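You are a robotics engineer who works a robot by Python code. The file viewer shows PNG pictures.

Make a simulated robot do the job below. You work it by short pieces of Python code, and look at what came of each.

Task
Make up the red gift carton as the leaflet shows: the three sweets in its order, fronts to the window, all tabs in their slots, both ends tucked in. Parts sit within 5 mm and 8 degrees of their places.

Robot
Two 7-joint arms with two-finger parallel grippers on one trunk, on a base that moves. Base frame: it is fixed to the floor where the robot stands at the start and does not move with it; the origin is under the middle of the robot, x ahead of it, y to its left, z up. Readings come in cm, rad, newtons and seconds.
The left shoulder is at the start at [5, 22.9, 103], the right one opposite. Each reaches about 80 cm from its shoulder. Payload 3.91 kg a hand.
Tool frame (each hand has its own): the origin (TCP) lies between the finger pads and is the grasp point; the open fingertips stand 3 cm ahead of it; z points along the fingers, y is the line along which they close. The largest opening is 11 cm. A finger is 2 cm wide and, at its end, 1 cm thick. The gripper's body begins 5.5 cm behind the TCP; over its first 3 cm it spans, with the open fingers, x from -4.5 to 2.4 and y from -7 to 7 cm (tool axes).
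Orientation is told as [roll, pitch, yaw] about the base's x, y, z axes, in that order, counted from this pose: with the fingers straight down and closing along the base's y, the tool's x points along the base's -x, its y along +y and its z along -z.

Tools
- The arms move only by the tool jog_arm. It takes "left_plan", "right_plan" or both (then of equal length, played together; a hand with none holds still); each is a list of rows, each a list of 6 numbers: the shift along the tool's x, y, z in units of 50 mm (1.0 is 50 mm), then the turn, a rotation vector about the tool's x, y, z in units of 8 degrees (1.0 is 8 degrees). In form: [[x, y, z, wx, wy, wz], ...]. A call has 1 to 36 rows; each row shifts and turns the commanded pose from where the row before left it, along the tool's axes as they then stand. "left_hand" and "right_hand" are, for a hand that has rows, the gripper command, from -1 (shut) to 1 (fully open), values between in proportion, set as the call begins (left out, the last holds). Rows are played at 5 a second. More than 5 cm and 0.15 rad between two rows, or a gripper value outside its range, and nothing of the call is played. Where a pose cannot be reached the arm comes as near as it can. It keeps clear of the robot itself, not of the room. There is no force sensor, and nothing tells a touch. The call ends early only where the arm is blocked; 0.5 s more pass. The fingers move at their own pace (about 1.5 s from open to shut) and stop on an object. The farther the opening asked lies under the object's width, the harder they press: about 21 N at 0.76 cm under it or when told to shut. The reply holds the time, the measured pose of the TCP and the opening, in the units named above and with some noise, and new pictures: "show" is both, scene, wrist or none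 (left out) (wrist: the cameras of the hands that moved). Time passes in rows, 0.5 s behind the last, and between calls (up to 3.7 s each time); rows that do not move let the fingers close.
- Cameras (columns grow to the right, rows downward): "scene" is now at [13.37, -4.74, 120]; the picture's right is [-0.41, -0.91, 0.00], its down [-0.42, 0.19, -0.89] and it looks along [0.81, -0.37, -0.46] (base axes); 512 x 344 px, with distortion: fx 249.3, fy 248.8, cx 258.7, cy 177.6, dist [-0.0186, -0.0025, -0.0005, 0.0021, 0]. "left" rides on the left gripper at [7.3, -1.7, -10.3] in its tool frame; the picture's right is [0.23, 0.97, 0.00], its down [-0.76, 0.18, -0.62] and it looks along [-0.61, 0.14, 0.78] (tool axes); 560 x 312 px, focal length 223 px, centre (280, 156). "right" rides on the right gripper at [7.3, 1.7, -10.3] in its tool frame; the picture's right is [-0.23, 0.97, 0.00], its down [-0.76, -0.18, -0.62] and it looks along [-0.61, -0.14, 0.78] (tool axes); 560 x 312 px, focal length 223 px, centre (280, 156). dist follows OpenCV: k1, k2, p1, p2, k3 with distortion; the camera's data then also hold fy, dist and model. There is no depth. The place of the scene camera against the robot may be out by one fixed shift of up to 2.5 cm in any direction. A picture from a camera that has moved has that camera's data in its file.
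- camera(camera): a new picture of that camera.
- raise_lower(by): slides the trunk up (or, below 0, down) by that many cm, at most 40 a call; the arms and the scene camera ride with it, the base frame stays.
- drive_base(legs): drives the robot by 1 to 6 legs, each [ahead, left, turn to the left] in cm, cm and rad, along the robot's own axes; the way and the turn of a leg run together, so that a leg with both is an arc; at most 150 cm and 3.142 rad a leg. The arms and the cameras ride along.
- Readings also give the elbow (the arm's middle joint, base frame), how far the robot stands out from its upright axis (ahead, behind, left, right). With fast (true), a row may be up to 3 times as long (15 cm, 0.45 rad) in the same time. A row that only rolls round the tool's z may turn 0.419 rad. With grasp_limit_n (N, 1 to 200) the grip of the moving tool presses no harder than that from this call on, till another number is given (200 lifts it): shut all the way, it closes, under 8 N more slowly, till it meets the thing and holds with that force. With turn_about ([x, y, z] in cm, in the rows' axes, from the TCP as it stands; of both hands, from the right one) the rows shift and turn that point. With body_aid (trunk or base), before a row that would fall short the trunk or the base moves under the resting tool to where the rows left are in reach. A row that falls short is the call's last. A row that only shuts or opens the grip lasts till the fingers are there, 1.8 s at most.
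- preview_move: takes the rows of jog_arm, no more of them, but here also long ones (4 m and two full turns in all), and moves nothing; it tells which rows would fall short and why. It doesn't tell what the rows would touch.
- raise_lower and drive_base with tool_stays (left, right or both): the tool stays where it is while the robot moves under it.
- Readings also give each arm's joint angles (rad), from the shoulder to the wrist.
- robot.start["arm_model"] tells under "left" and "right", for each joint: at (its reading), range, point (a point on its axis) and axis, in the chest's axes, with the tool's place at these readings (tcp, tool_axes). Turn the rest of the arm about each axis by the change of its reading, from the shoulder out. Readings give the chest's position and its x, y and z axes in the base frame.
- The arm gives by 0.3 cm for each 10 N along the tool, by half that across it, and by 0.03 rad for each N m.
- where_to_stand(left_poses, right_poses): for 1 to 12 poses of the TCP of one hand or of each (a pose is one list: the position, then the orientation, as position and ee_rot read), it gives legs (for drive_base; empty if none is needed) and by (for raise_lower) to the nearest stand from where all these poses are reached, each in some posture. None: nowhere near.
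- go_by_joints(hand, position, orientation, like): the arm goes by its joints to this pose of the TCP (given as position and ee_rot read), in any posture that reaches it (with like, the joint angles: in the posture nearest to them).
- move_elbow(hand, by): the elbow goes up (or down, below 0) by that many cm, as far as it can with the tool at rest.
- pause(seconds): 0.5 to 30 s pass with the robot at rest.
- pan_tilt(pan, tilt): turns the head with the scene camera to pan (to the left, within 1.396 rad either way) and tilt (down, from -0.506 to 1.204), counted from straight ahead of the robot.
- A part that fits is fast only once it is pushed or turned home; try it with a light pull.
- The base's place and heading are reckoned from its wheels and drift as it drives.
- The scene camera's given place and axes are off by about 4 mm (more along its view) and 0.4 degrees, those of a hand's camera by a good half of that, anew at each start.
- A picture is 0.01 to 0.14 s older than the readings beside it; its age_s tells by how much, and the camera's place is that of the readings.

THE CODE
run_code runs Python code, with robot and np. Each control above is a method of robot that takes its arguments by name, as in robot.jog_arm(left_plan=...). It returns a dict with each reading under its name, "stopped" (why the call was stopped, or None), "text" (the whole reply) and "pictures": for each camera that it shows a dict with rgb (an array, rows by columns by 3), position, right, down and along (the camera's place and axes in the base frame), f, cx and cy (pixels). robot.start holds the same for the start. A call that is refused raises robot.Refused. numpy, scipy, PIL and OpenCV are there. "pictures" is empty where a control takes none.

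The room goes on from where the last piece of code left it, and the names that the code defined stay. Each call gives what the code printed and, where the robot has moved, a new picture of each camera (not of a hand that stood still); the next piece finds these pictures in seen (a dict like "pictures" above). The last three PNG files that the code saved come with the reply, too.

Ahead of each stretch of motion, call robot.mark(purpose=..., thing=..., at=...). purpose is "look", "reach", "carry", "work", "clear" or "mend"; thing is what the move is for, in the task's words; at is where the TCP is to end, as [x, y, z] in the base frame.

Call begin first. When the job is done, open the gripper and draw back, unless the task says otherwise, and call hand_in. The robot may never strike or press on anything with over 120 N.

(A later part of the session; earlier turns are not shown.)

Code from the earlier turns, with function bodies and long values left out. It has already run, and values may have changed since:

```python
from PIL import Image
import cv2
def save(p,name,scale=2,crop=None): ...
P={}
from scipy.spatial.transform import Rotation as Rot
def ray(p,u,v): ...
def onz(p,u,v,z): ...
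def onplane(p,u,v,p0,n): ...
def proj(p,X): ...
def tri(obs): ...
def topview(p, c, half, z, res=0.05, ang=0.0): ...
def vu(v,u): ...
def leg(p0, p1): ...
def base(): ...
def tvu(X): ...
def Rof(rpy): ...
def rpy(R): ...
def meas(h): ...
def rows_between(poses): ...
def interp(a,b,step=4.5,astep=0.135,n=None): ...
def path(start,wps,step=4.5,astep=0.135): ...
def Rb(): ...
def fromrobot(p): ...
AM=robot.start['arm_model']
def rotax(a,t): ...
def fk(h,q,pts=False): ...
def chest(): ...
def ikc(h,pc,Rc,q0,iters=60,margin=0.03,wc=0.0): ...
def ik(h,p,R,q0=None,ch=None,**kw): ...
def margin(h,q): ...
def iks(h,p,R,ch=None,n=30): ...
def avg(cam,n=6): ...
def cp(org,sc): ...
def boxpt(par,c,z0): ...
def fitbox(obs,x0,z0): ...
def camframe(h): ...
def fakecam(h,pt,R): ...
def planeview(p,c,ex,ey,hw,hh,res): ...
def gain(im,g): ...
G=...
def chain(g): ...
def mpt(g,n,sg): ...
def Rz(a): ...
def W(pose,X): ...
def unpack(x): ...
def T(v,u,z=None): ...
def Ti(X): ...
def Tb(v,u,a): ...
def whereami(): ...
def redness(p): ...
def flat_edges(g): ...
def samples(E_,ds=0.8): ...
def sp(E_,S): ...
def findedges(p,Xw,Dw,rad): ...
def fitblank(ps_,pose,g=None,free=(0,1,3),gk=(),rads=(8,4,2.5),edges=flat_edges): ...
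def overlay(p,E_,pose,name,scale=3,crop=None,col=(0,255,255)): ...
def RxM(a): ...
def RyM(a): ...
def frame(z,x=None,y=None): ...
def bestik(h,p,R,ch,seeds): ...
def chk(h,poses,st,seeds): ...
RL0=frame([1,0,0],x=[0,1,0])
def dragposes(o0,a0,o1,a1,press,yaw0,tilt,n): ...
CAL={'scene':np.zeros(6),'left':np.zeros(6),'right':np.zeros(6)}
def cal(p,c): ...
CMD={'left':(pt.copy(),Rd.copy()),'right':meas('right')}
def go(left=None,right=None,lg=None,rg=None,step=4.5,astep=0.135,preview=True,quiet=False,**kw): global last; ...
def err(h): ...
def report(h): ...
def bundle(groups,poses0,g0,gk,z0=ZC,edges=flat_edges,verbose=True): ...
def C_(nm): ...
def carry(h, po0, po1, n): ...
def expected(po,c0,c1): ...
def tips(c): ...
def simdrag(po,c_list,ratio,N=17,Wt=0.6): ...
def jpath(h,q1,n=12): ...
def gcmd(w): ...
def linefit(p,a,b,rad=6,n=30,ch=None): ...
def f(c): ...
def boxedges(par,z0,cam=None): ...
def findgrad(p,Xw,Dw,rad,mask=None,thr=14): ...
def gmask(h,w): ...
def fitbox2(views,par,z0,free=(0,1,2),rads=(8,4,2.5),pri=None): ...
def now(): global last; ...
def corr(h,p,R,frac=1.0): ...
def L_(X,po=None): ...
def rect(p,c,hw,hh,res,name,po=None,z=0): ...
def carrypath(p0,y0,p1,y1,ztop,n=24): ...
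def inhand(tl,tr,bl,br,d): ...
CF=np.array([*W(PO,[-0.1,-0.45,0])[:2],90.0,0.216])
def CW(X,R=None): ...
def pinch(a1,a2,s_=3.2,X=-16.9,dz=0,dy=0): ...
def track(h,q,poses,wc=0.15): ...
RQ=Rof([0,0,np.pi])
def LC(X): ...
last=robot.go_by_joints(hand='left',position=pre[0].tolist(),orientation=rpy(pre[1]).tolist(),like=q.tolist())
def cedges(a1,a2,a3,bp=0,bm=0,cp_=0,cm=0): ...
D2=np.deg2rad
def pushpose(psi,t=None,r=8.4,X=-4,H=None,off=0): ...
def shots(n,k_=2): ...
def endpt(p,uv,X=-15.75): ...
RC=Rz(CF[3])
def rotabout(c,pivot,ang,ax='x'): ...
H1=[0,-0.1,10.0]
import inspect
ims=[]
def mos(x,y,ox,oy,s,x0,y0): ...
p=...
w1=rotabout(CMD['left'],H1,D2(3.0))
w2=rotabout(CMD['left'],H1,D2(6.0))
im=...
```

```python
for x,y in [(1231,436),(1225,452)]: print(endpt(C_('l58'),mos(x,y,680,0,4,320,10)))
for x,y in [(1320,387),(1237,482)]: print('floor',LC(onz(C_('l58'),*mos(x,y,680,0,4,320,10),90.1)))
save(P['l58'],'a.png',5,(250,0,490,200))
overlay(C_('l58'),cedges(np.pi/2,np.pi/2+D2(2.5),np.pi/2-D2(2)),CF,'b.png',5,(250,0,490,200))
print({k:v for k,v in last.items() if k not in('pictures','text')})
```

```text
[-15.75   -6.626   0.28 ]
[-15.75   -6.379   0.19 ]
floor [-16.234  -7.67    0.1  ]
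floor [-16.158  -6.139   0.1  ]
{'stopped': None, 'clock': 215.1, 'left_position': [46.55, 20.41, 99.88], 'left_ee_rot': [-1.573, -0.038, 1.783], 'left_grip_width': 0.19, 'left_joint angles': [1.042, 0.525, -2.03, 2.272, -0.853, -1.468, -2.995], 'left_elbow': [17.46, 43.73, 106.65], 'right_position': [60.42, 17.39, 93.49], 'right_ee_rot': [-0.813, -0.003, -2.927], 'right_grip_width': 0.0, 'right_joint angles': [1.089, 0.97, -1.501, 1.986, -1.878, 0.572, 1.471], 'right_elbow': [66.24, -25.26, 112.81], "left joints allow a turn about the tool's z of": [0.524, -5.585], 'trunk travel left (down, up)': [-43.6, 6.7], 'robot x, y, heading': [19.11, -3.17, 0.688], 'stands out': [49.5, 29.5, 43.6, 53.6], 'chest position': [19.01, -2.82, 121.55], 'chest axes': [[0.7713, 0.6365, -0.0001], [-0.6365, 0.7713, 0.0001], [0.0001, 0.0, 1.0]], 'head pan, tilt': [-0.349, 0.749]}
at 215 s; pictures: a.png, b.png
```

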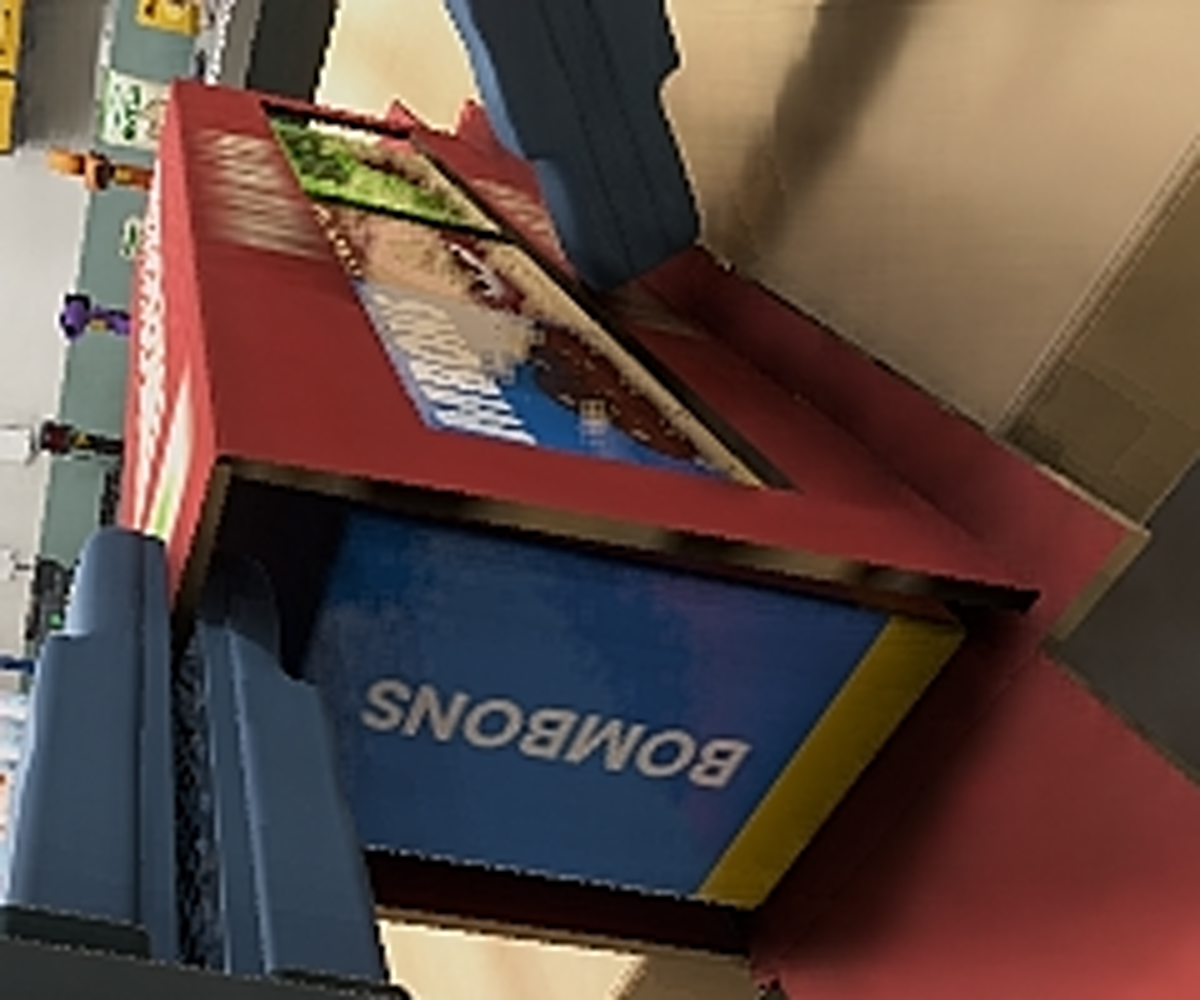

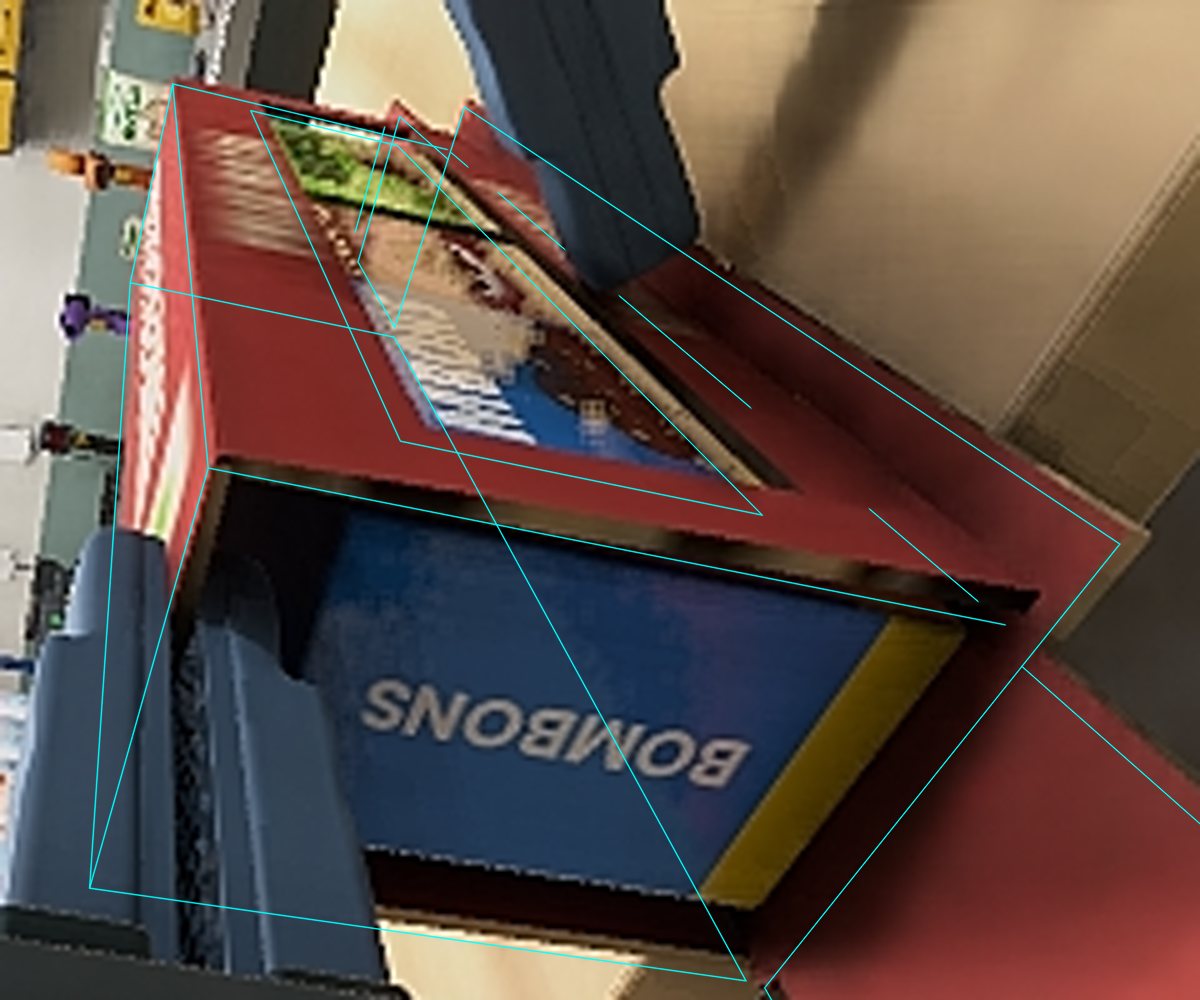

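```python
CL1=CMD['left']
w1=rotabout(CL1,H1,D2(2.0));w1=(w1[0]+[0,0,-0.05],w1[1])
robot.mark(purpose='work',thing='press the tabs home',at=list(w1[0]))
go(left=[w1]);print(LC(meas('left')[0]));P['l59']=avg('left',4);P['r59']=avg('right',4)
w2=rotabout(CL1,H1,D2(-3.5))
robot.mark(purpose='work',thing='light pull on the tabs',at=list(w2[0]))
go(left=[w2]);print(LC(meas('left')[0]))
shots(60,5)
im=np.hstack([cv2.resize(np.ascontiguousarray(P[nm]['rgb'][0:130,220:310]),None,fx=5,fy=5,interpolation=cv2.INTER_CUBIC) for nm in['r58','r59','r60']]);Image.fromarray(im).save('a.png')
im=np.hstack([cv2.resize(np.ascontiguousarray(P[nm]['rgb'][10:160,320:490]),None,fx=4,fy=4,interpolation=cv2.INTER_CUBIC) for nm in['l59','l60']]);Image.fromarray(im).save('b.png')
```

```text
left at [46.54 20.44 99.91] err [-0.11   0.067  0.113] [-0.007 -0.01  -0.007] grip 0.24 q [ 1.08  0.51 -2.07  2.27 -0.85 -1.49 -3.  ]
[-16.993  -3.304   9.91 ]
left at [ 46.68  20.52 100.11] err [ 0.03   0.146 -0.053] [0.007 0.008 0.001] grip 0.19 q [ 1.07  0.52 -2.04  2.28 -0.83 -1.48 -2.94]
[-16.839  -3.256  10.11 ]
at 216 s; pictures: scene, a.png, b.png
```

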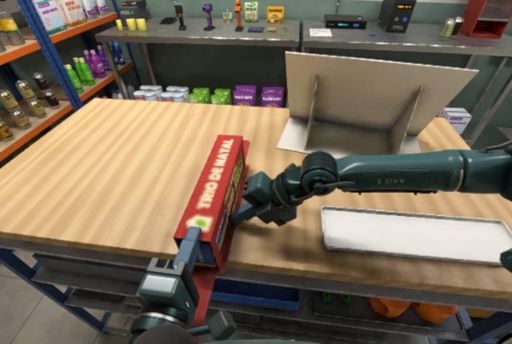

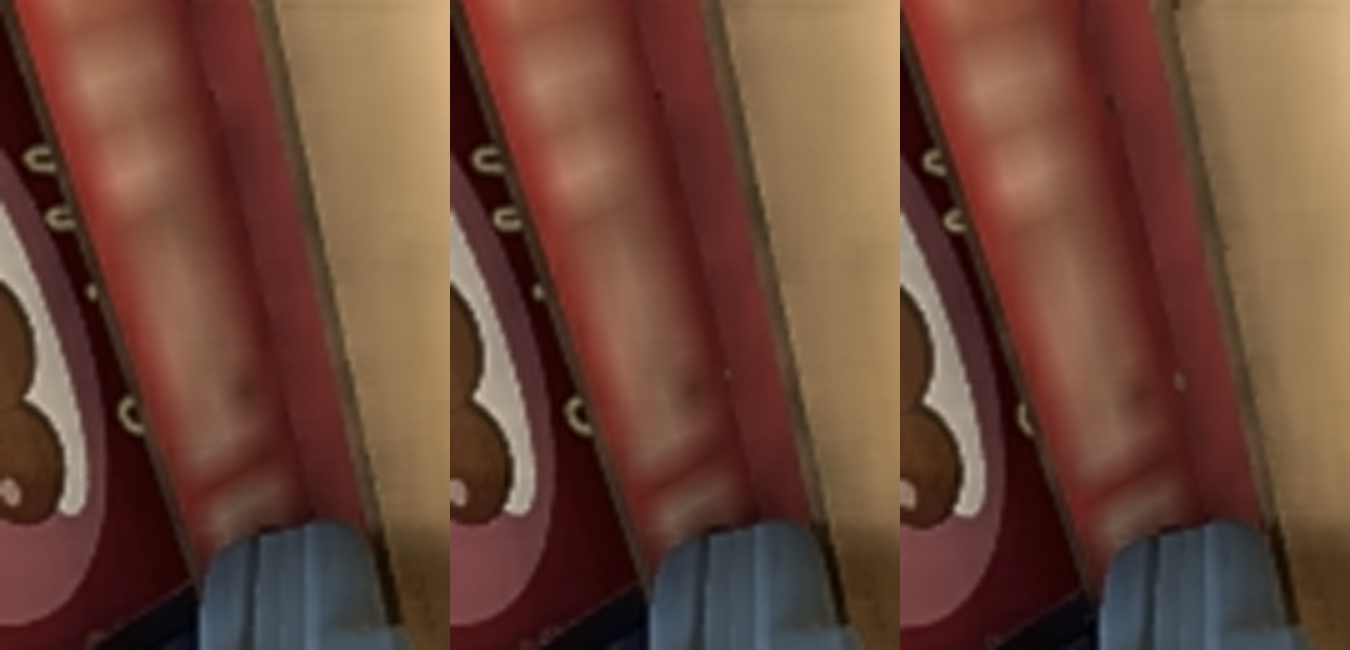

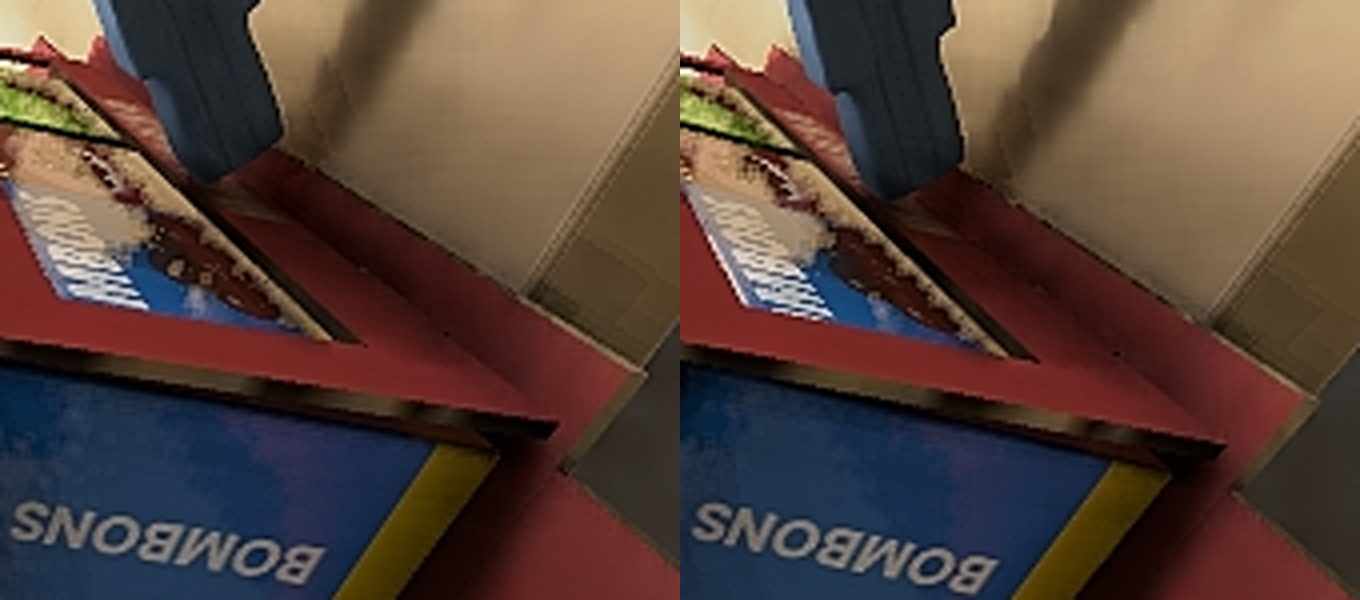

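```python
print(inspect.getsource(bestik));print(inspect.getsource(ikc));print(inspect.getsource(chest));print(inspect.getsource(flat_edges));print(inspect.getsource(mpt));print(G)
for h in('left','right'):
    c,Rc=chest();p,R,Ps,Ax=fk(h,np.array(last[h+'_joint angles']),True)
    print(h,np.round(AM[h]['range'],2).tolist());print(np.round([LC(c+Rc@x) for x in Ps],1),LC(c+Rc@p))
print('chest',LC(chest()[0]))
print(RQ,RL0)
```

```text
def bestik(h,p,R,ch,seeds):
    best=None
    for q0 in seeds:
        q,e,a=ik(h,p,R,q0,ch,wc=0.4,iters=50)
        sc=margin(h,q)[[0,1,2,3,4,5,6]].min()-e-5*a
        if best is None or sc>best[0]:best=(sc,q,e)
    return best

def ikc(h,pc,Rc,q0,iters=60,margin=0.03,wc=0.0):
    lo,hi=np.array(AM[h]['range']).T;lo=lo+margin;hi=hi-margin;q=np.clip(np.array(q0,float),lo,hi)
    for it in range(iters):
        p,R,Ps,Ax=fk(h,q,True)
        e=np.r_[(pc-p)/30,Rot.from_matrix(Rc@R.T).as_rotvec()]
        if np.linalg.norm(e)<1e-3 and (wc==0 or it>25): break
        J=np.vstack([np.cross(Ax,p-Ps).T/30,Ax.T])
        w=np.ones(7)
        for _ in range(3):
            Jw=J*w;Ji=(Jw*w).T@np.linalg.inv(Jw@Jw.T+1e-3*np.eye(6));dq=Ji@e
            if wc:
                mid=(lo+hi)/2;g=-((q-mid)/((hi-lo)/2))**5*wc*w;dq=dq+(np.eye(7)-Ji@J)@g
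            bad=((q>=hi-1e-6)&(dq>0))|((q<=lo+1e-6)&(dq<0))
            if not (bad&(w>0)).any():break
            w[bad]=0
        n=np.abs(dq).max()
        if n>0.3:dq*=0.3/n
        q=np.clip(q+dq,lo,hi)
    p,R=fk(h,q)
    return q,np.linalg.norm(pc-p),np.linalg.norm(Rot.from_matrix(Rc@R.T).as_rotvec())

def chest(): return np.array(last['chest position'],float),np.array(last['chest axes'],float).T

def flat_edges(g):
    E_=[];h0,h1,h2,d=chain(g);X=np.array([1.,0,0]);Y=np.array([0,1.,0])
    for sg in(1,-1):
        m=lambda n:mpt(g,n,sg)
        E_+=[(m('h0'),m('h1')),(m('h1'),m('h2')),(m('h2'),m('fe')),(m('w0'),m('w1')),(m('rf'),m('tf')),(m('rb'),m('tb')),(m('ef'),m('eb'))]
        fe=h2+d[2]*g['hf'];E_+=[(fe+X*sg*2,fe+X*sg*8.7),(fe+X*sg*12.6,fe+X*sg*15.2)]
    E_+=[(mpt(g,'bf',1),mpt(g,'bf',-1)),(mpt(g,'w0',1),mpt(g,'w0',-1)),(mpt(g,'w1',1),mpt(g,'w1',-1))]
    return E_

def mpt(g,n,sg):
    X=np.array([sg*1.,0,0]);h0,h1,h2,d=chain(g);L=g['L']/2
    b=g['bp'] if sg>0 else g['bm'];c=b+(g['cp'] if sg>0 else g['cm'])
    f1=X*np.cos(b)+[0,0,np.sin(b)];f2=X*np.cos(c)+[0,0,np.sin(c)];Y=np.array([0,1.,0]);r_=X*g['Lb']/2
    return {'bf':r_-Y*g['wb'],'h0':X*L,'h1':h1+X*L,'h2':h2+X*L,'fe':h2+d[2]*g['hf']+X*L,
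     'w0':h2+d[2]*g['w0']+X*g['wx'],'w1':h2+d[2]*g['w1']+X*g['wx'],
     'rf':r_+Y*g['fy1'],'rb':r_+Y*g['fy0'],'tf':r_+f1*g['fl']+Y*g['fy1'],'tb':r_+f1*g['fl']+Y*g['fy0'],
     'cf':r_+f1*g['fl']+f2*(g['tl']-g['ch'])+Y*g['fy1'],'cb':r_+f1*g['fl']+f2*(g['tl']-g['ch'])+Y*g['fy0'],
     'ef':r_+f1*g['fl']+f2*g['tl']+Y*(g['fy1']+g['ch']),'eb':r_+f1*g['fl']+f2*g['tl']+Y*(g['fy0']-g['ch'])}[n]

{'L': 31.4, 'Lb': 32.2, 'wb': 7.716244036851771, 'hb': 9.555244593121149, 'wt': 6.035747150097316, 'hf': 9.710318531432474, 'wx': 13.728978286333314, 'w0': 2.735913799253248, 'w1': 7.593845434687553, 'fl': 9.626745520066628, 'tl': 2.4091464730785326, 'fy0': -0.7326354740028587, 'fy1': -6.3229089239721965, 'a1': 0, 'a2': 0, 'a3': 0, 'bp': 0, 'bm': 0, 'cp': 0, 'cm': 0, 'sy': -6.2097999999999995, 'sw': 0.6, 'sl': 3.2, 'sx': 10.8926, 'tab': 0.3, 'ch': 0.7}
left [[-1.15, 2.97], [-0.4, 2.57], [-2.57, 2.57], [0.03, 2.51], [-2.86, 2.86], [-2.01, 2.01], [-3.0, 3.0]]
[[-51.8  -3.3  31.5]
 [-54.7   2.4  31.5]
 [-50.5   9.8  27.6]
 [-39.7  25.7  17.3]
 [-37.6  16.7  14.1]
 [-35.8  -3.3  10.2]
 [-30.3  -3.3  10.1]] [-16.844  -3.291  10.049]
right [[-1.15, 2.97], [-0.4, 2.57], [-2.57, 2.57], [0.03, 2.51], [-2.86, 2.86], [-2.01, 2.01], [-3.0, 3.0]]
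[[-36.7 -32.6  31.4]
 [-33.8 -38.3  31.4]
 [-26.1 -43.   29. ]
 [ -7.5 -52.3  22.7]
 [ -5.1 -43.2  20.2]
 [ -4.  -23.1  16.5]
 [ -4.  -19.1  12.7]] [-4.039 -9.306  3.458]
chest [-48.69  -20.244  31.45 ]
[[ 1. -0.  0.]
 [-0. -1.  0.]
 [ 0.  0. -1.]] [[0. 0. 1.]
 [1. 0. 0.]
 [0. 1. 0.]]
at 216 s; pictures: none, as the robot has not moved
```

```python
RLH=frame([1,0,0],x=[0,0,1])
def RLp(pitch,yaw=0): return Rz(yaw)@RyM(pitch)@RLH      # pitch>0: pointing down
def RRt(t=0.81,lean=0.0): return RyM(lean)@RxM(t)@RQ    # lean>0: fingers point to -X
def rcorner(C,t=0.81,lean=0.0):
    R=RRt(t,lean); 
    cs=[R@np.array([sx,sy,2.9]) for sx in(1,) for sy in(1,-1)]
    c=min(cs,key=lambda v:v[2]); return CW(np.array(C)-c,R)
print(RRt(0.81,0.2).round(2),RLp(0.2).round(2))
def trk(h,poses,dX=0,dY=0,dyaw=0,dz=0,q0=None):
    c,Rc=chest();c=c+RC@[dX,dY,dz];Rc=Rz(dyaw)@Rc
    q=np.array(last[h+'_joint angles']) if q0 is None else q0;prev=CMD[h];out=[]
    for w in poses:
        worst=0;mm=9;dmin=99
        for p,R in interp(prev,w,3,0.15):
            q,e,a=ik(h,p,R,q,(c,Rc),wc=0.15,iters=30);worst=max(worst,e+10*a);mm=min(mm,margin(h,q).min())
            Ps=fk(h,q,True)[2];dmin=min(dmin,np.linalg.norm(Ps[5][:2]))
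        prev=w;print('  ',LC(w[0]).round(1),'q',q.round(2),'worst %.2f marg %.2f wrist-axis %.0f'%(worst,mm,dmin),'elb',LC(c+Rc@Ps[3]).round())
    return q
Lw=[CW([-20.5,-3.3,10],RL0),CW([-27,7,7],RLp(0.15)),CW([-25,-3.1,6],RLp(0.15)),CW([-20.2,-3.1,6],RLp(0.1)),CW([-17,-3.1,6],RLp(0.1))]
Rw=[rcorner([-6,-9,1.5]),rcorner([-23,-8,0]),rcorner([-24,-4,-4]),rcorner([-23,-4,3]),rcorner([-19.9,-3,10.5],lean=0.2),rcorner([-17.7,-3,9.2],lean=0.2),rcorner([-16.2,-3,8.2],lean=0.0),CW([0,-3.15,10.5],RQ)]
for st in [(0,0,0,0),(-8,0,0,0),(-8,4,-0.2,0)]:
    print(st);trk('left',Lw,*st);print();trk('right',Rw,*st)
```

```text
[[ 0.98 -0.14 -0.14]
 [-0.   -0.69  0.72]
 [-0.2  -0.71 -0.68]] [[ 0.2   0.    0.98]
 [ 0.   -1.    0.  ]
 [ 0.98  0.   -0.2 ]]
(0, 0, 0, 0)
   [-20.5  -3.3  10. ] q [-0.1   0.55 -1.01  2.36 -1.06 -0.71 -0.41] worst 0.01 marg 0.15 wrist-axis 19 elb [-63.  15.   4.]
   [-27.   7.   7.] q [ 0.02  1.16 -1.13  2.47 -1.12 -0.81 -1.44] worst 0.01 marg 0.04 wrist-axis 20 elb [-66.  28.  17.]
   [-25.   -3.1   6. ] q [ 0.03  0.74 -1.29  2.4  -1.08 -0.95 -1.82] worst 0.01 marg 0.04 wrist-axis 18 elb [-62.  20.   7.]
   [-20.2  -3.1   6. ] q [ 0.15  0.65 -1.27  2.29 -1.01 -0.92 -1.81] worst 0.00 marg 0.16 wrist-axis 19 elb [-59.  20.   6.]
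   [-17.   -3.1   6. ] q [ 0.26  0.59 -1.28  2.22 -0.93 -0.92 -1.82] worst 0.00 marg 0.25 wrist-axis 20 elb [-55.  20.   6.]

   [ -7.  -10.4   4.2] q [ 0.88  1.   -1.28  2.12 -2.01  0.69  1.54] worst 0.00 marg 0.40 wrist-axis 42 elb [ -9. -54.  20.]
   [-24.   -9.4   2.7] q [ 0.05  0.58 -0.84  2.47 -2.7   1.2   1.59] worst 0.01 marg 0.04 wrist-axis 25 elb [-24. -51.   5.]
   [-25.   -5.4  -1.3] q [ 0.01  0.42 -0.88  2.29 -2.8   1.14  1.51] worst 0.01 marg 0.06 wrist-axis 24 elb [-27. -48.   3.]
   [-24.   -5.4   5.7] q [ 0.33  0.5  -1.01  2.43 -2.69  1.3   1.79] worst 0.01 marg 0.08 wrist-axis 24 elb [-19. -45.   5.]
   [-20.3  -4.4  13.4] q [ 0.75  0.59 -0.97  2.38 -2.16  1.25  2.02] worst 0.01 marg 0.08 wrist-axis 27 elb [-10. -44.  13.]
   [-18.1  -4.4  12.1] q [ 0.77  0.65 -0.99  2.32 -2.12  1.16  1.95] worst 0.00 marg 0.19 wrist-axis 33 elb [ -9. -45.  14.]
   [-17.2  -4.4  10.9] q [ 0.78  0.65 -1.07  2.35 -2.33  1.19  1.92] worst 0.01 marg 0.16 wrist-axis 32 elb [ -9. -45.  14.]
   [ 0.  -3.2 10.5] q [ 1.64  0.36 -1.73  1.42 -1.49  1.45  1.53] worst 0.00 marg 0.27 wrist-axis 35 elb [ -3. -33.  33.]
(-8, 0, 0, 0)
   [-20.5  -3.3  10. ] q [ 0.08  0.36 -0.95  2.17 -0.83 -0.67 -0.55] worst 0.00 marg 0.35 wrist-axis 24 elb [-64.  12.   2.]
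   [-27.   7.   7.] q [ 0.33  0.96 -1.2   2.33 -0.8  -0.79 -1.62] worst 0.00 marg 0.19 wrist-axis 25 elb [-68.  27.  14.]
   [-25.   -3.1   6. ] q [ 0.34  0.6  -1.34  2.25 -0.83 -1.   -1.84] worst 0.00 marg 0.19 wrist-axis 21 elb [-62.  21.   7.]
   [-20.2  -3.1   6. ] q [ 0.43  0.52 -1.33  2.1  -0.82 -0.94 -1.78] worst 0.00 marg 0.34 wrist-axis 23 elb [-58.  20.   6.]
   [-17.   -3.1   6. ] q [ 0.51  0.46 -1.33  2.01 -0.77 -0.92 -1.76] worst 0.00 marg 0.46 wrist-axis 26 elb [-55.  20.   7.]

   [ -7.  -10.4   4.2] q [ 1.05  0.97 -1.36  1.84 -1.63  0.65  1.18] worst 0.00 marg 0.67 wrist-axis 50 elb [-16. -53.  22.]
   [-24.   -9.4   2.7] q [ 0.39  0.8  -0.93  2.32 -2.4   0.97  1.65] worst 0.01 marg 0.20 wrist-axis 33 elb [-24. -53.  11.]
   [-25.   -5.4  -1.3] q [ 0.27  0.59 -0.9   2.17 -2.52  1.01  1.53] worst 0.01 marg 0.27 wrist-axis 32 elb [-27. -49.   6.]
   [-24.   -5.4   5.7] q [ 0.48  0.63 -0.91  2.28 -2.4   1.14  1.68] worst 0.01 marg 0.23 wrist-axis 32 elb [-22. -48.   9.]
   [-20.3  -4.4  13.4] q [ 0.87  0.72 -0.97  2.18 -1.91  1.09  1.79] worst 0.00 marg 0.25 wrist-axis 35 elb [-16. -47.  17.]
   [-18.1  -4.4  12.1] q [ 0.91  0.76 -1.03  2.1  -1.85  1.02  1.71] worst 0.00 marg 0.41 wrist-axis 41 elb [-15. -47.  18.]
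   [-17.2  -4.4  10.9] q [ 0.94  0.78 -1.12  2.15 -2.07  0.98  1.72] worst 0.00 marg 0.37 wrist-axis 40 elb [-15. -48.  18.]
   [ 0.  -3.2 10.5] q [ 1.6   0.29 -1.7   1.06 -1.49  1.48  1.24] worst 0.00 marg 0.49 wrist-axis 43 elb [-12. -31.  32.]
(-8, 4, -0.2, 0)
   [-20.5  -3.3  10. ] q [-0.03  0.38 -0.95  2.24 -1.05 -0.84 -0.46] worst 0.01 marg 0.25 wrist-axis 22 elb [-60.  17.   2.]
   [-27.   7.   7.] q [ 0.05  0.98 -1.09  2.44 -0.97 -0.99 -1.62] worst 0.00 marg 0.08 wrist-axis 22 elb [-63.  32.  13.]
   [-25.   -3.1   6. ] q [ 0.1   0.57 -1.23  2.3  -1.01 -1.11 -1.89] worst 0.00 marg 0.10 wrist-axis 18 elb [-59.  23.   4.]
   [-20.2  -3.1   6. ] q [ 0.22  0.51 -1.2   2.17 -0.96 -1.06 -1.84] worst 0.00 marg 0.28 wrist-axis 20 elb [-55.  22.   4.]
   [-17.   -3.1   6. ] q [ 0.31  0.48 -1.2   2.1  -0.89 -1.05 -1.82] worst 0.00 marg 0.38 wrist-axis 23 elb [-52.  22.   5.]

   [ -7.  -10.4   4.2] q [ 1.1   0.78 -1.38  1.71 -1.5   0.74  0.98] worst 0.00 marg 0.81 wrist-axis 50 elb [-20. -51.  21.]
   [-24.   -9.4   2.7] q [ 0.64  0.79 -1.17  2.25 -2.23  0.89  1.54] worst 0.00 marg 0.27 wrist-axis 33 elb [-26. -53.  13.]
   [-25.   -5.4  -1.3] q [ 0.49  0.6  -1.12  2.11 -2.36  0.93  1.48] worst 0.00 marg 0.33 wrist-axis 32 elb [-29. -49.   8.]
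   [-24.   -5.4   5.7] q [ 0.66  0.62 -1.09  2.22 -2.25  1.06  1.59] worst 0.00 marg 0.29 wrist-axis 32 elb [-25. -48.  11.]
   [-20.3  -4.4  13.4] q [ 1.02  0.64 -1.13  2.09 -1.77  1.03  1.65] worst 0.00 marg 0.32 wrist-axis 35 elb [-19. -47.  19.]
   [-18.1  -4.4  12.1] q [ 1.05  0.65 -1.18  2.01 -1.71  0.98  1.55] worst 0.00 marg 0.50 wrist-axis 41 elb [-19. -47.  19.]
   [-17.2  -4.4  10.9] q [ 1.08  0.67 -1.27  2.06 -1.92  0.92  1.58] worst 0.00 marg 0.46 wrist-axis 40 elb [-19. -48.  20.]
   [ 0.  -3.2 10.5] q [ 1.59  0.07 -1.7   0.88 -1.48  1.49  1.09] worst 0.00 marg 0.47 wrist-axis 42 elb [-16. -29.  32.]
at 216 s; pictures: none, as the robot has not moved
```

```python
LEAN=0.33
def rc(C,lean=LEAN,t=0.81): return rcorner(C,t,lean)
R_=meas('right')[1];print('corner now',LC(meas('right')[0]+R_@[1,1,2.9]),LC(meas('right')[0]+R_@[1,-1,2.9]))
robot.mark(purpose='clear',thing='carton top panel',at=list(CW([-21,-3.3,10.0])))
lw=[CL1,(CL1[0],CL1[1]),CW([-18.6,-3.3,9.95],RC.T@CL1[1]),CW([-21.2,-3.3,10.1],RC.T@CL1[1])]
rw=[rc([-3.2,-9.0,1.7],0.0),rc([-6,-9.5,2.0],0.1),rc([-9,-9.5,2.0],0.18),rc([-12,-9.5,2.0],0.25)]
ok=go(left=lw,right=rw,lg=gcmd(1.2))
shots(61,3)
save(P['l61'],'a.png',4,(250,0,520,220));save(P['r61'],'b.png',2.4)
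```

```text
corner now [-3.08  -7.864  0.807] [-3.074 -6.489  2.26 ]
left at [42.27 19.44 99.99] err [-0.16  -0.102 -0.11 ] [-0.004 -0.002 -0.001] grip 1.2 q [ 1.04  0.54 -2.15  2.37 -0.94 -1.59 -3.  ]
right at [52.86 13.96 94.66] err [ 0.101 -0.057 -0.227] [0.002 0.    0.001] grip 0.0 q [ 1.06  1.04 -1.52  2.18 -1.8   0.58  1.62]
at 217 s; pictures: scene, right, left, a.png, b.png
```

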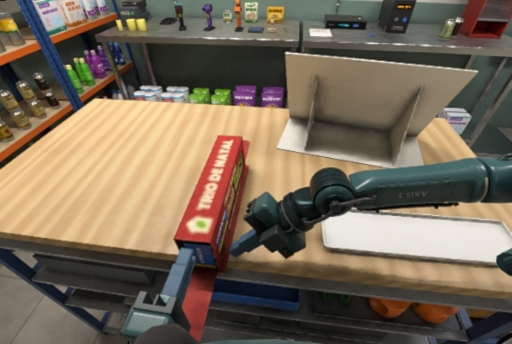

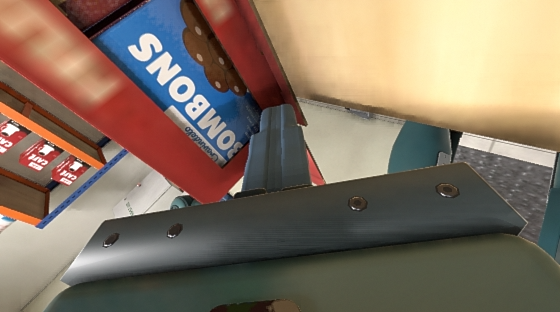

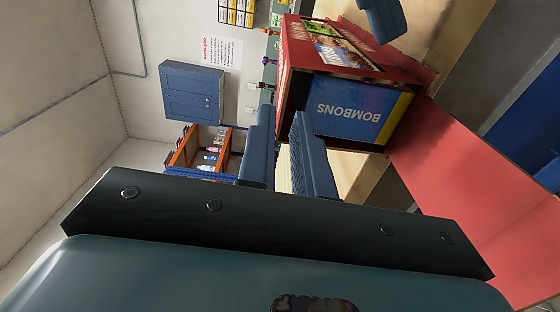

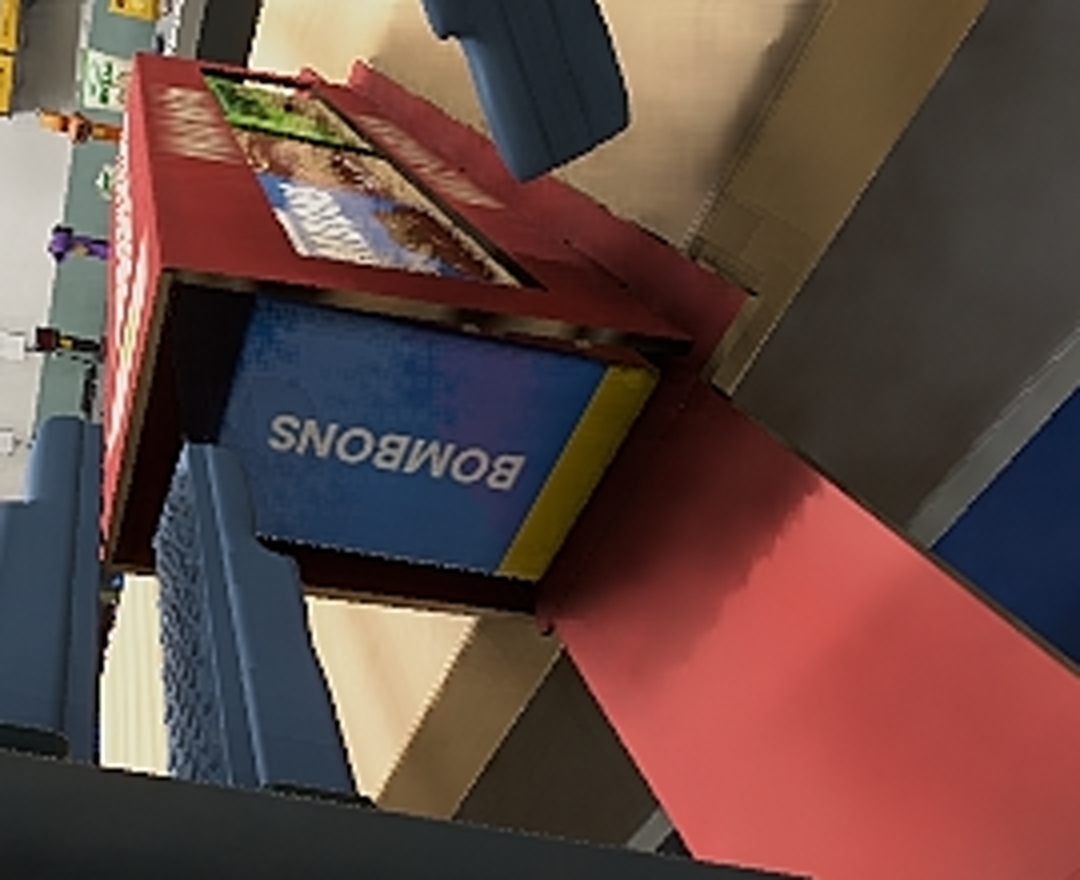

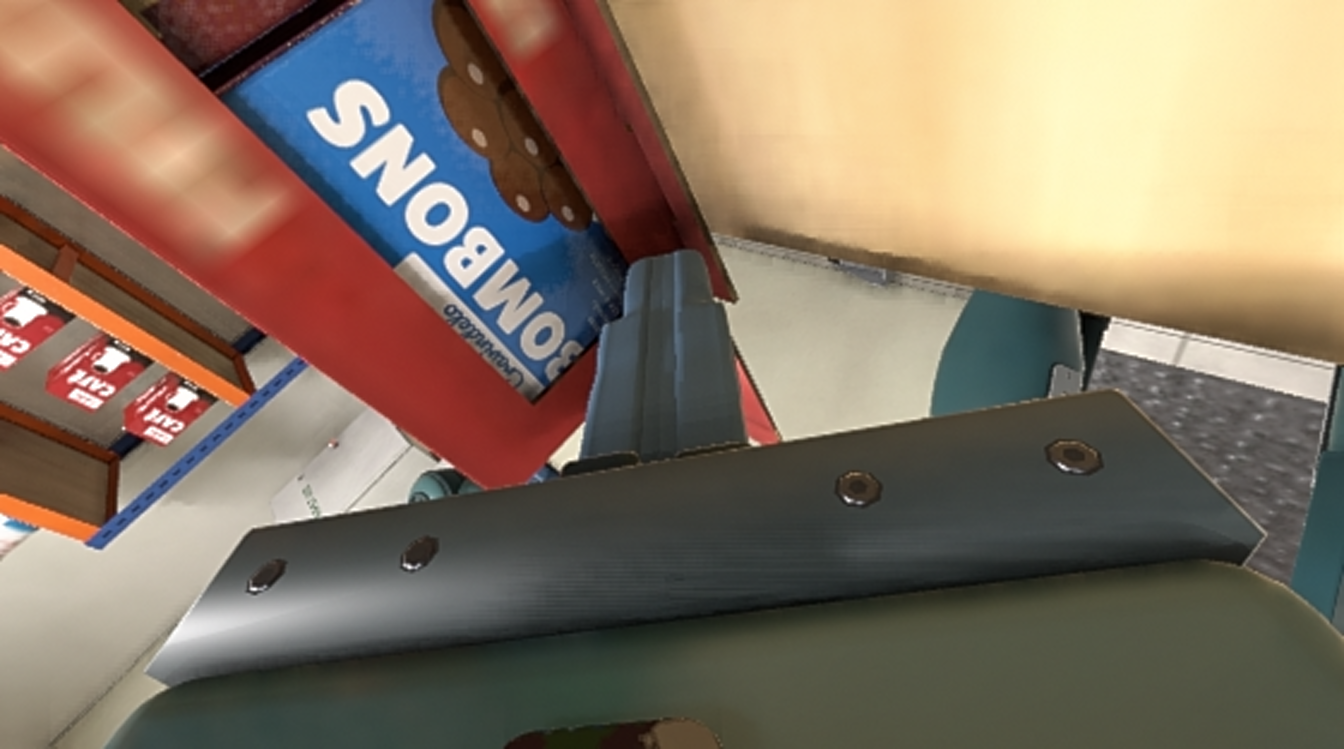

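```python
P['l61']=avg('left',8);p=C_('l61')
save(gain(P['l61'],1.6) if False else P['l61'],'a.png',7,(265,50,455,170))
overlay(p,cedges(np.pi/2,np.pi/2+D2(2.5),np.pi/2-D2(2)),CF,'b.png',4,(250,0,560,260))
overlay(C_('r61'),cedges(np.pi/2,np.pi/2+D2(2.5),np.pi/2-D2(2)),CF,'c.png',4,(0,0,340,220))
print(CAL)
```

```text
{'scene': array([-0.847,  0.724, -0.935, -0.002,  0.001,  0.002]), 'left': array([-0., -0., -0., -0.,  0.,  0.]), 'right': array([-0., -0.,  0.,  0., -0., -0.])}
at 217 s; pictures: a.png, b.png, c.png
```

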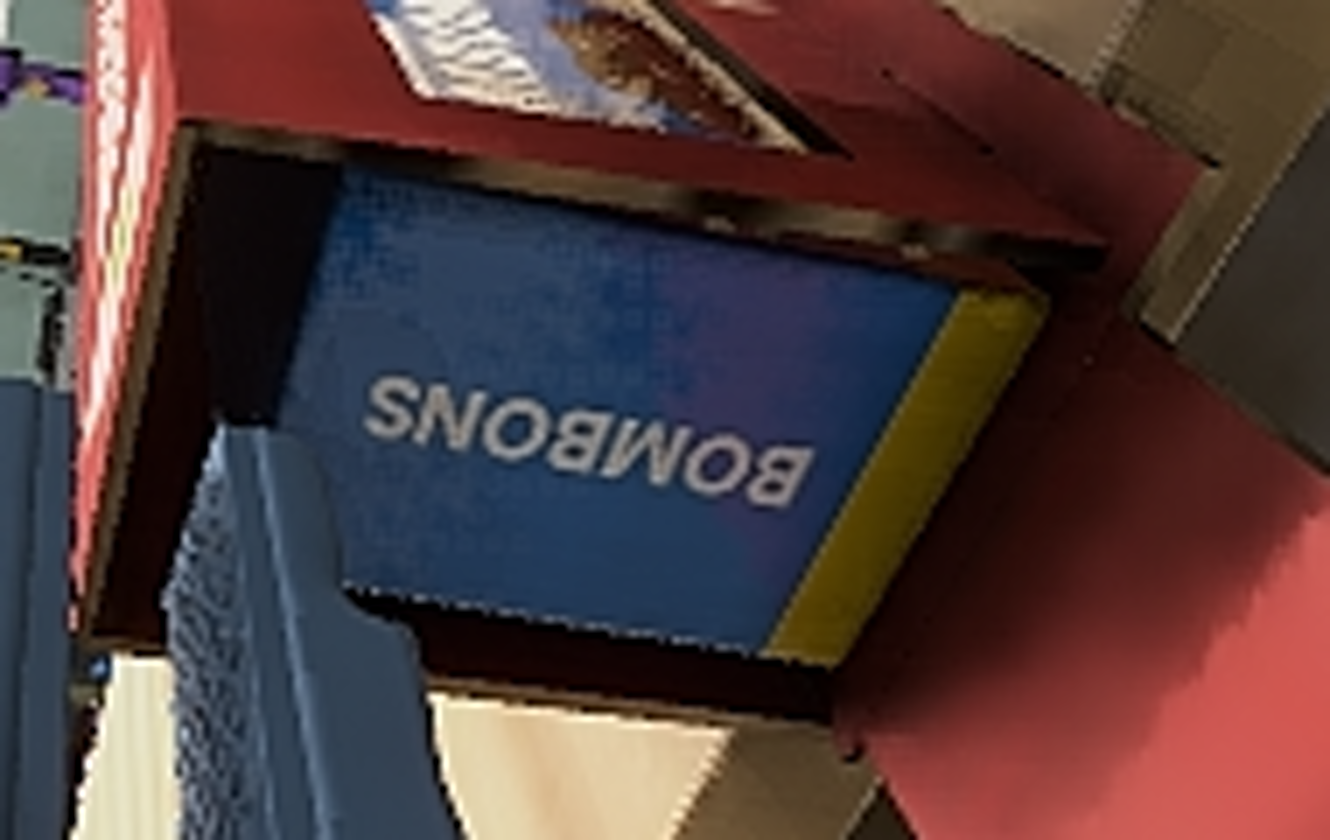

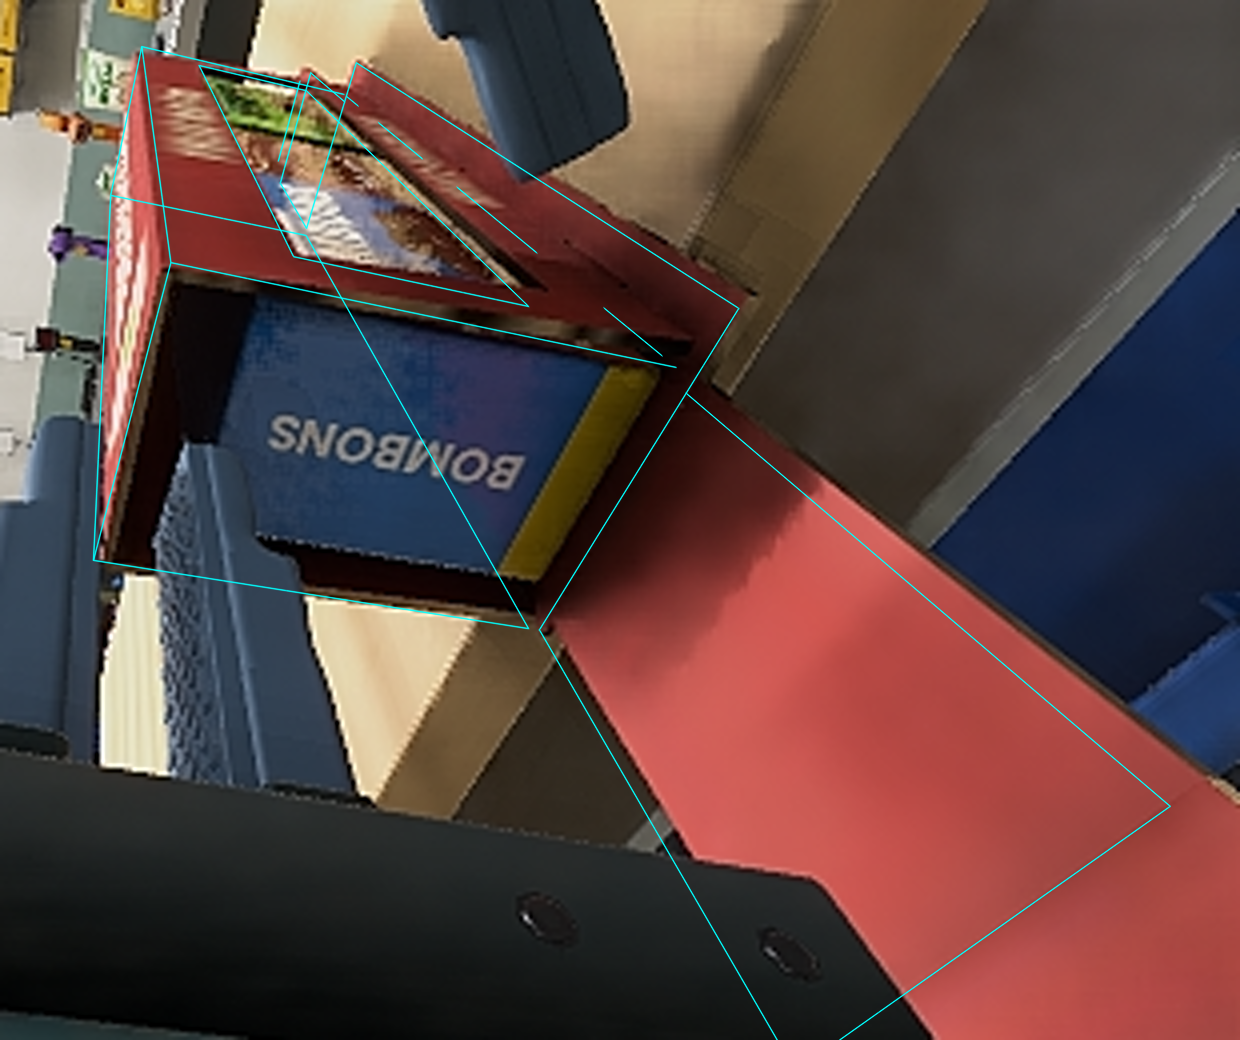

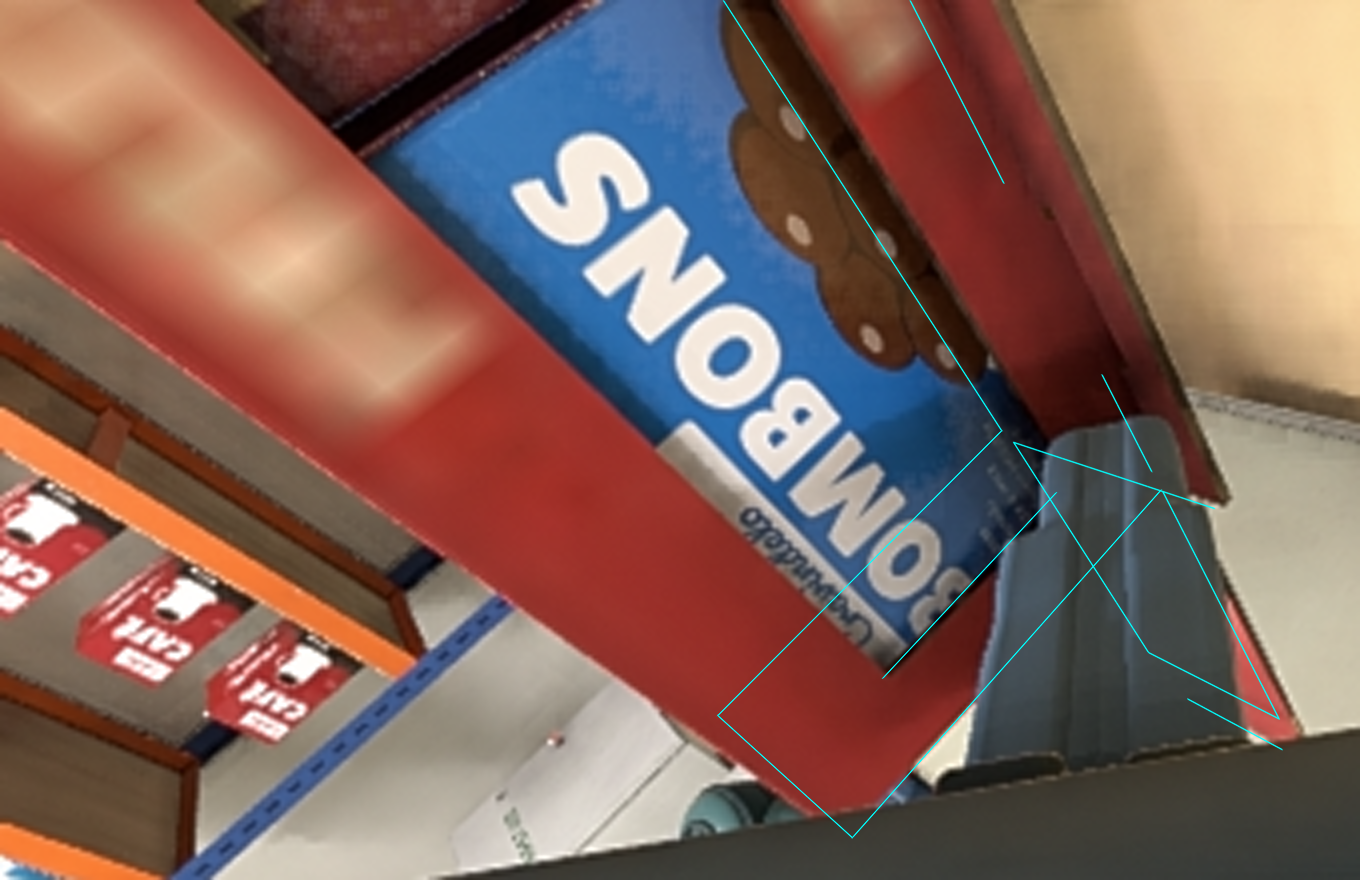

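```python
p=C_('l61')
for nm,(x,y) in {'topfront out':(178,122),'topfront in':(197,145),'topback out':(76,648),'topback in':(93,636),'front shoulder out':(1108,247),'front sh in':(1098,270),'back bottom in':(832,712),'back bot out':(828,727)}.items():
    print(nm,endpt(p,mos(x,y,0,0,7,265,50)))
for nm,(x,y) in {'sweet top front':(345,168),'sweet bot front':(1050,300),'sweet bot back':(835,668)}.items(): print(nm,endpt(p,mos(x,y,0,0,7,265,50),-15.4))
for nm,(x,y) in {'floor corner top':(1200,170),'notch':(1140,320),'flap back root':(866,738)}.items(): print(nm,LC(onz(p,*mos(x,y,0,0,7,265,50),90.22)))
for x,y in [(1205,780),(960,965),(693,857),(930,555)]: print('flap',LC(onz(p,*mos(x,y,0,0,4,250,0),90.22)))
r=C_('r61')
print(LC(onz(r,*mos(1228,502,0,0,4,0,0),90.1)),LC(onz(r,*mos(1300,735,0,0,4,0,0),90.1)))
```

```text
topfront out [-15.75   -6.147  10.027]
topfront in [-15.75   -5.967   9.796]
topback out [-15.75    0.221   9.919]
topback in [-15.75    0.006   9.746]
front shoulder out [-15.75   -6.711   0.38 ]
front sh in [-15.75   -6.471   0.341]
back bottom in [-15.75   -0.599   0.329]
back bot out [-15.75   -0.365   0.266]
sweet top front [-15.4    -5.919   8.227]
sweet bot front [-15.4    -5.979   0.405]
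sweet bot back [-15.4    -1.033   0.373]
floor corner top [-16.136  -7.668   0.22 ]
notch [-16.576  -6.303   0.22 ]
flap back root [-16.436  -0.744   0.22 ]
flap [-25.731  -6.284   0.22 ]
flap [-25.825  -3.138   0.22 ]
flap [-22.492  -0.66    0.22 ]
flap [-21.981  -6.326   0.22 ]
[-15.875  -7.872   0.1  ] [-26.437  -6.398   0.1  ]
at 217 s; pictures: none, as the robot has not moved
```

```python
FY=-3.5
CMD['left']=meas('left')
lw=[CW([-23,1.0,10.0],RyM(0.0)@RxM(-0.7)@RC.T@CL1[1]),CW([-25.5,6.5,7.5],RLp(0.1,-0.2))]
rw=[rc([-17,-9.8,2.0],0.3),rc([-21,-9.6,1.2]),rc([-23.8,-9.3,-1.0]),rc([-24.3,-8.8,-2.8])]
pl=path(CMD['left'],lw);print(len(pl),len(path(CMD['right'],rw)))
# stretch the right path to the left's length
def resample(ps,n):
    d=np.r_[0,np.cumsum([max(np.linalg.norm(b[0]-a[0])/4.5,Rot.from_matrix(b[1]@a[1].T).magnitude()/0.135,1e-6) for a,b in zip(ps,ps[1:])])]
    out=[]
    for s in np.linspace(0,d[-1],n+1)[1:]:
        i=min(np.searchsorted(d,s,side='right')-1,len(ps)-2);t=(s-d[i])/(d[i+1]-d[i]);a,b=ps[i],ps[i+1]
        out.append((a[0]+t*(b[0]-a[0]),Rot.from_rotvec(t*Rot.from_matrix(b[1]@a[1].T).as_rotvec()).as_matrix()@a[1]))
    return out
rw2=resample([CMD['right']]+rw,len(pl)-1)
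def pv(left=None,right=None,**kw):
    pl={h:path(CMD[h],w,**kw) for h,w in(('left',left),('right',right)) if w is not None}
    n=max(len(v) for v in pl.values())
    for h in pl: pl[h]+= [pl[h][-1]]*(n-len(pl[h]))
    print(n-1,robot.preview_move(**{h+'_plan':rows_between(v)[:36] for h,v in pl.items()})['text'])
pv(left=lw,right=rw2)
lift=[rc([-24.6,-5.4,-4.3]),rc([-24.3,-5.4,0.4]),rc([-22.0,-4.9,3.8]),rc([-20.4,-4,9.0])]
pv(left=lw,right=rw2+lift)
```

```text
14 6
13 every row is in reach
19 every row is in reach
at 217 s; pictures: scene
```

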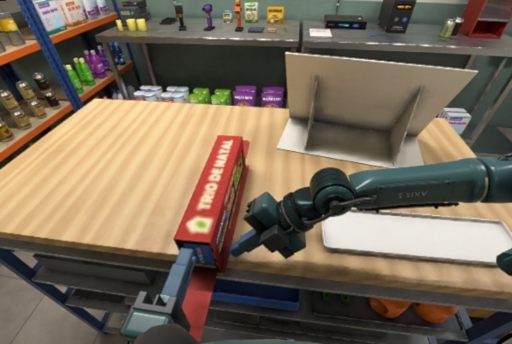

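```python
rw=[rc([-17,-9.8,2.0],0.15),rc([-21,-9.7,1.2],0.05),rc([-23.8,-9.4,-1.0],0.0),rc([-24.3,-9.0,-2.8],0.0)]
rw2=resample([CMD['right']]+rw,13)
robot.mark(purpose='reach',thing='near end flap',at=list(rw2[-1][0]))
ok=go(left=lw,right=rw2,lg=gcmd(8.2))
last=robot.pan_tilt(pan=0.05,tilt=0.98)
shots(62,4)
save(P['l62'],'a.png',2.4);save(P['s62'],'b.png',2.6)
```

```text
left at [36.22 28.55 97.47] err [ 0.09   0.357 -0.03 ] [0.003 0.004 0.005] grip 8.13 q [ 1.04  1.19 -2.12  2.39 -1.26 -0.88 -1.06]
right at [39.74 11.81 89.69] err [-0.209  0.092 -0.234] [ 0.001 -0.001  0.003] grip 0.0 q [ 0.32  0.78 -1.24  2.42 -2.86  0.96  1.94]
at 222 s; pictures: scene, right, left, a.png, b.png
```

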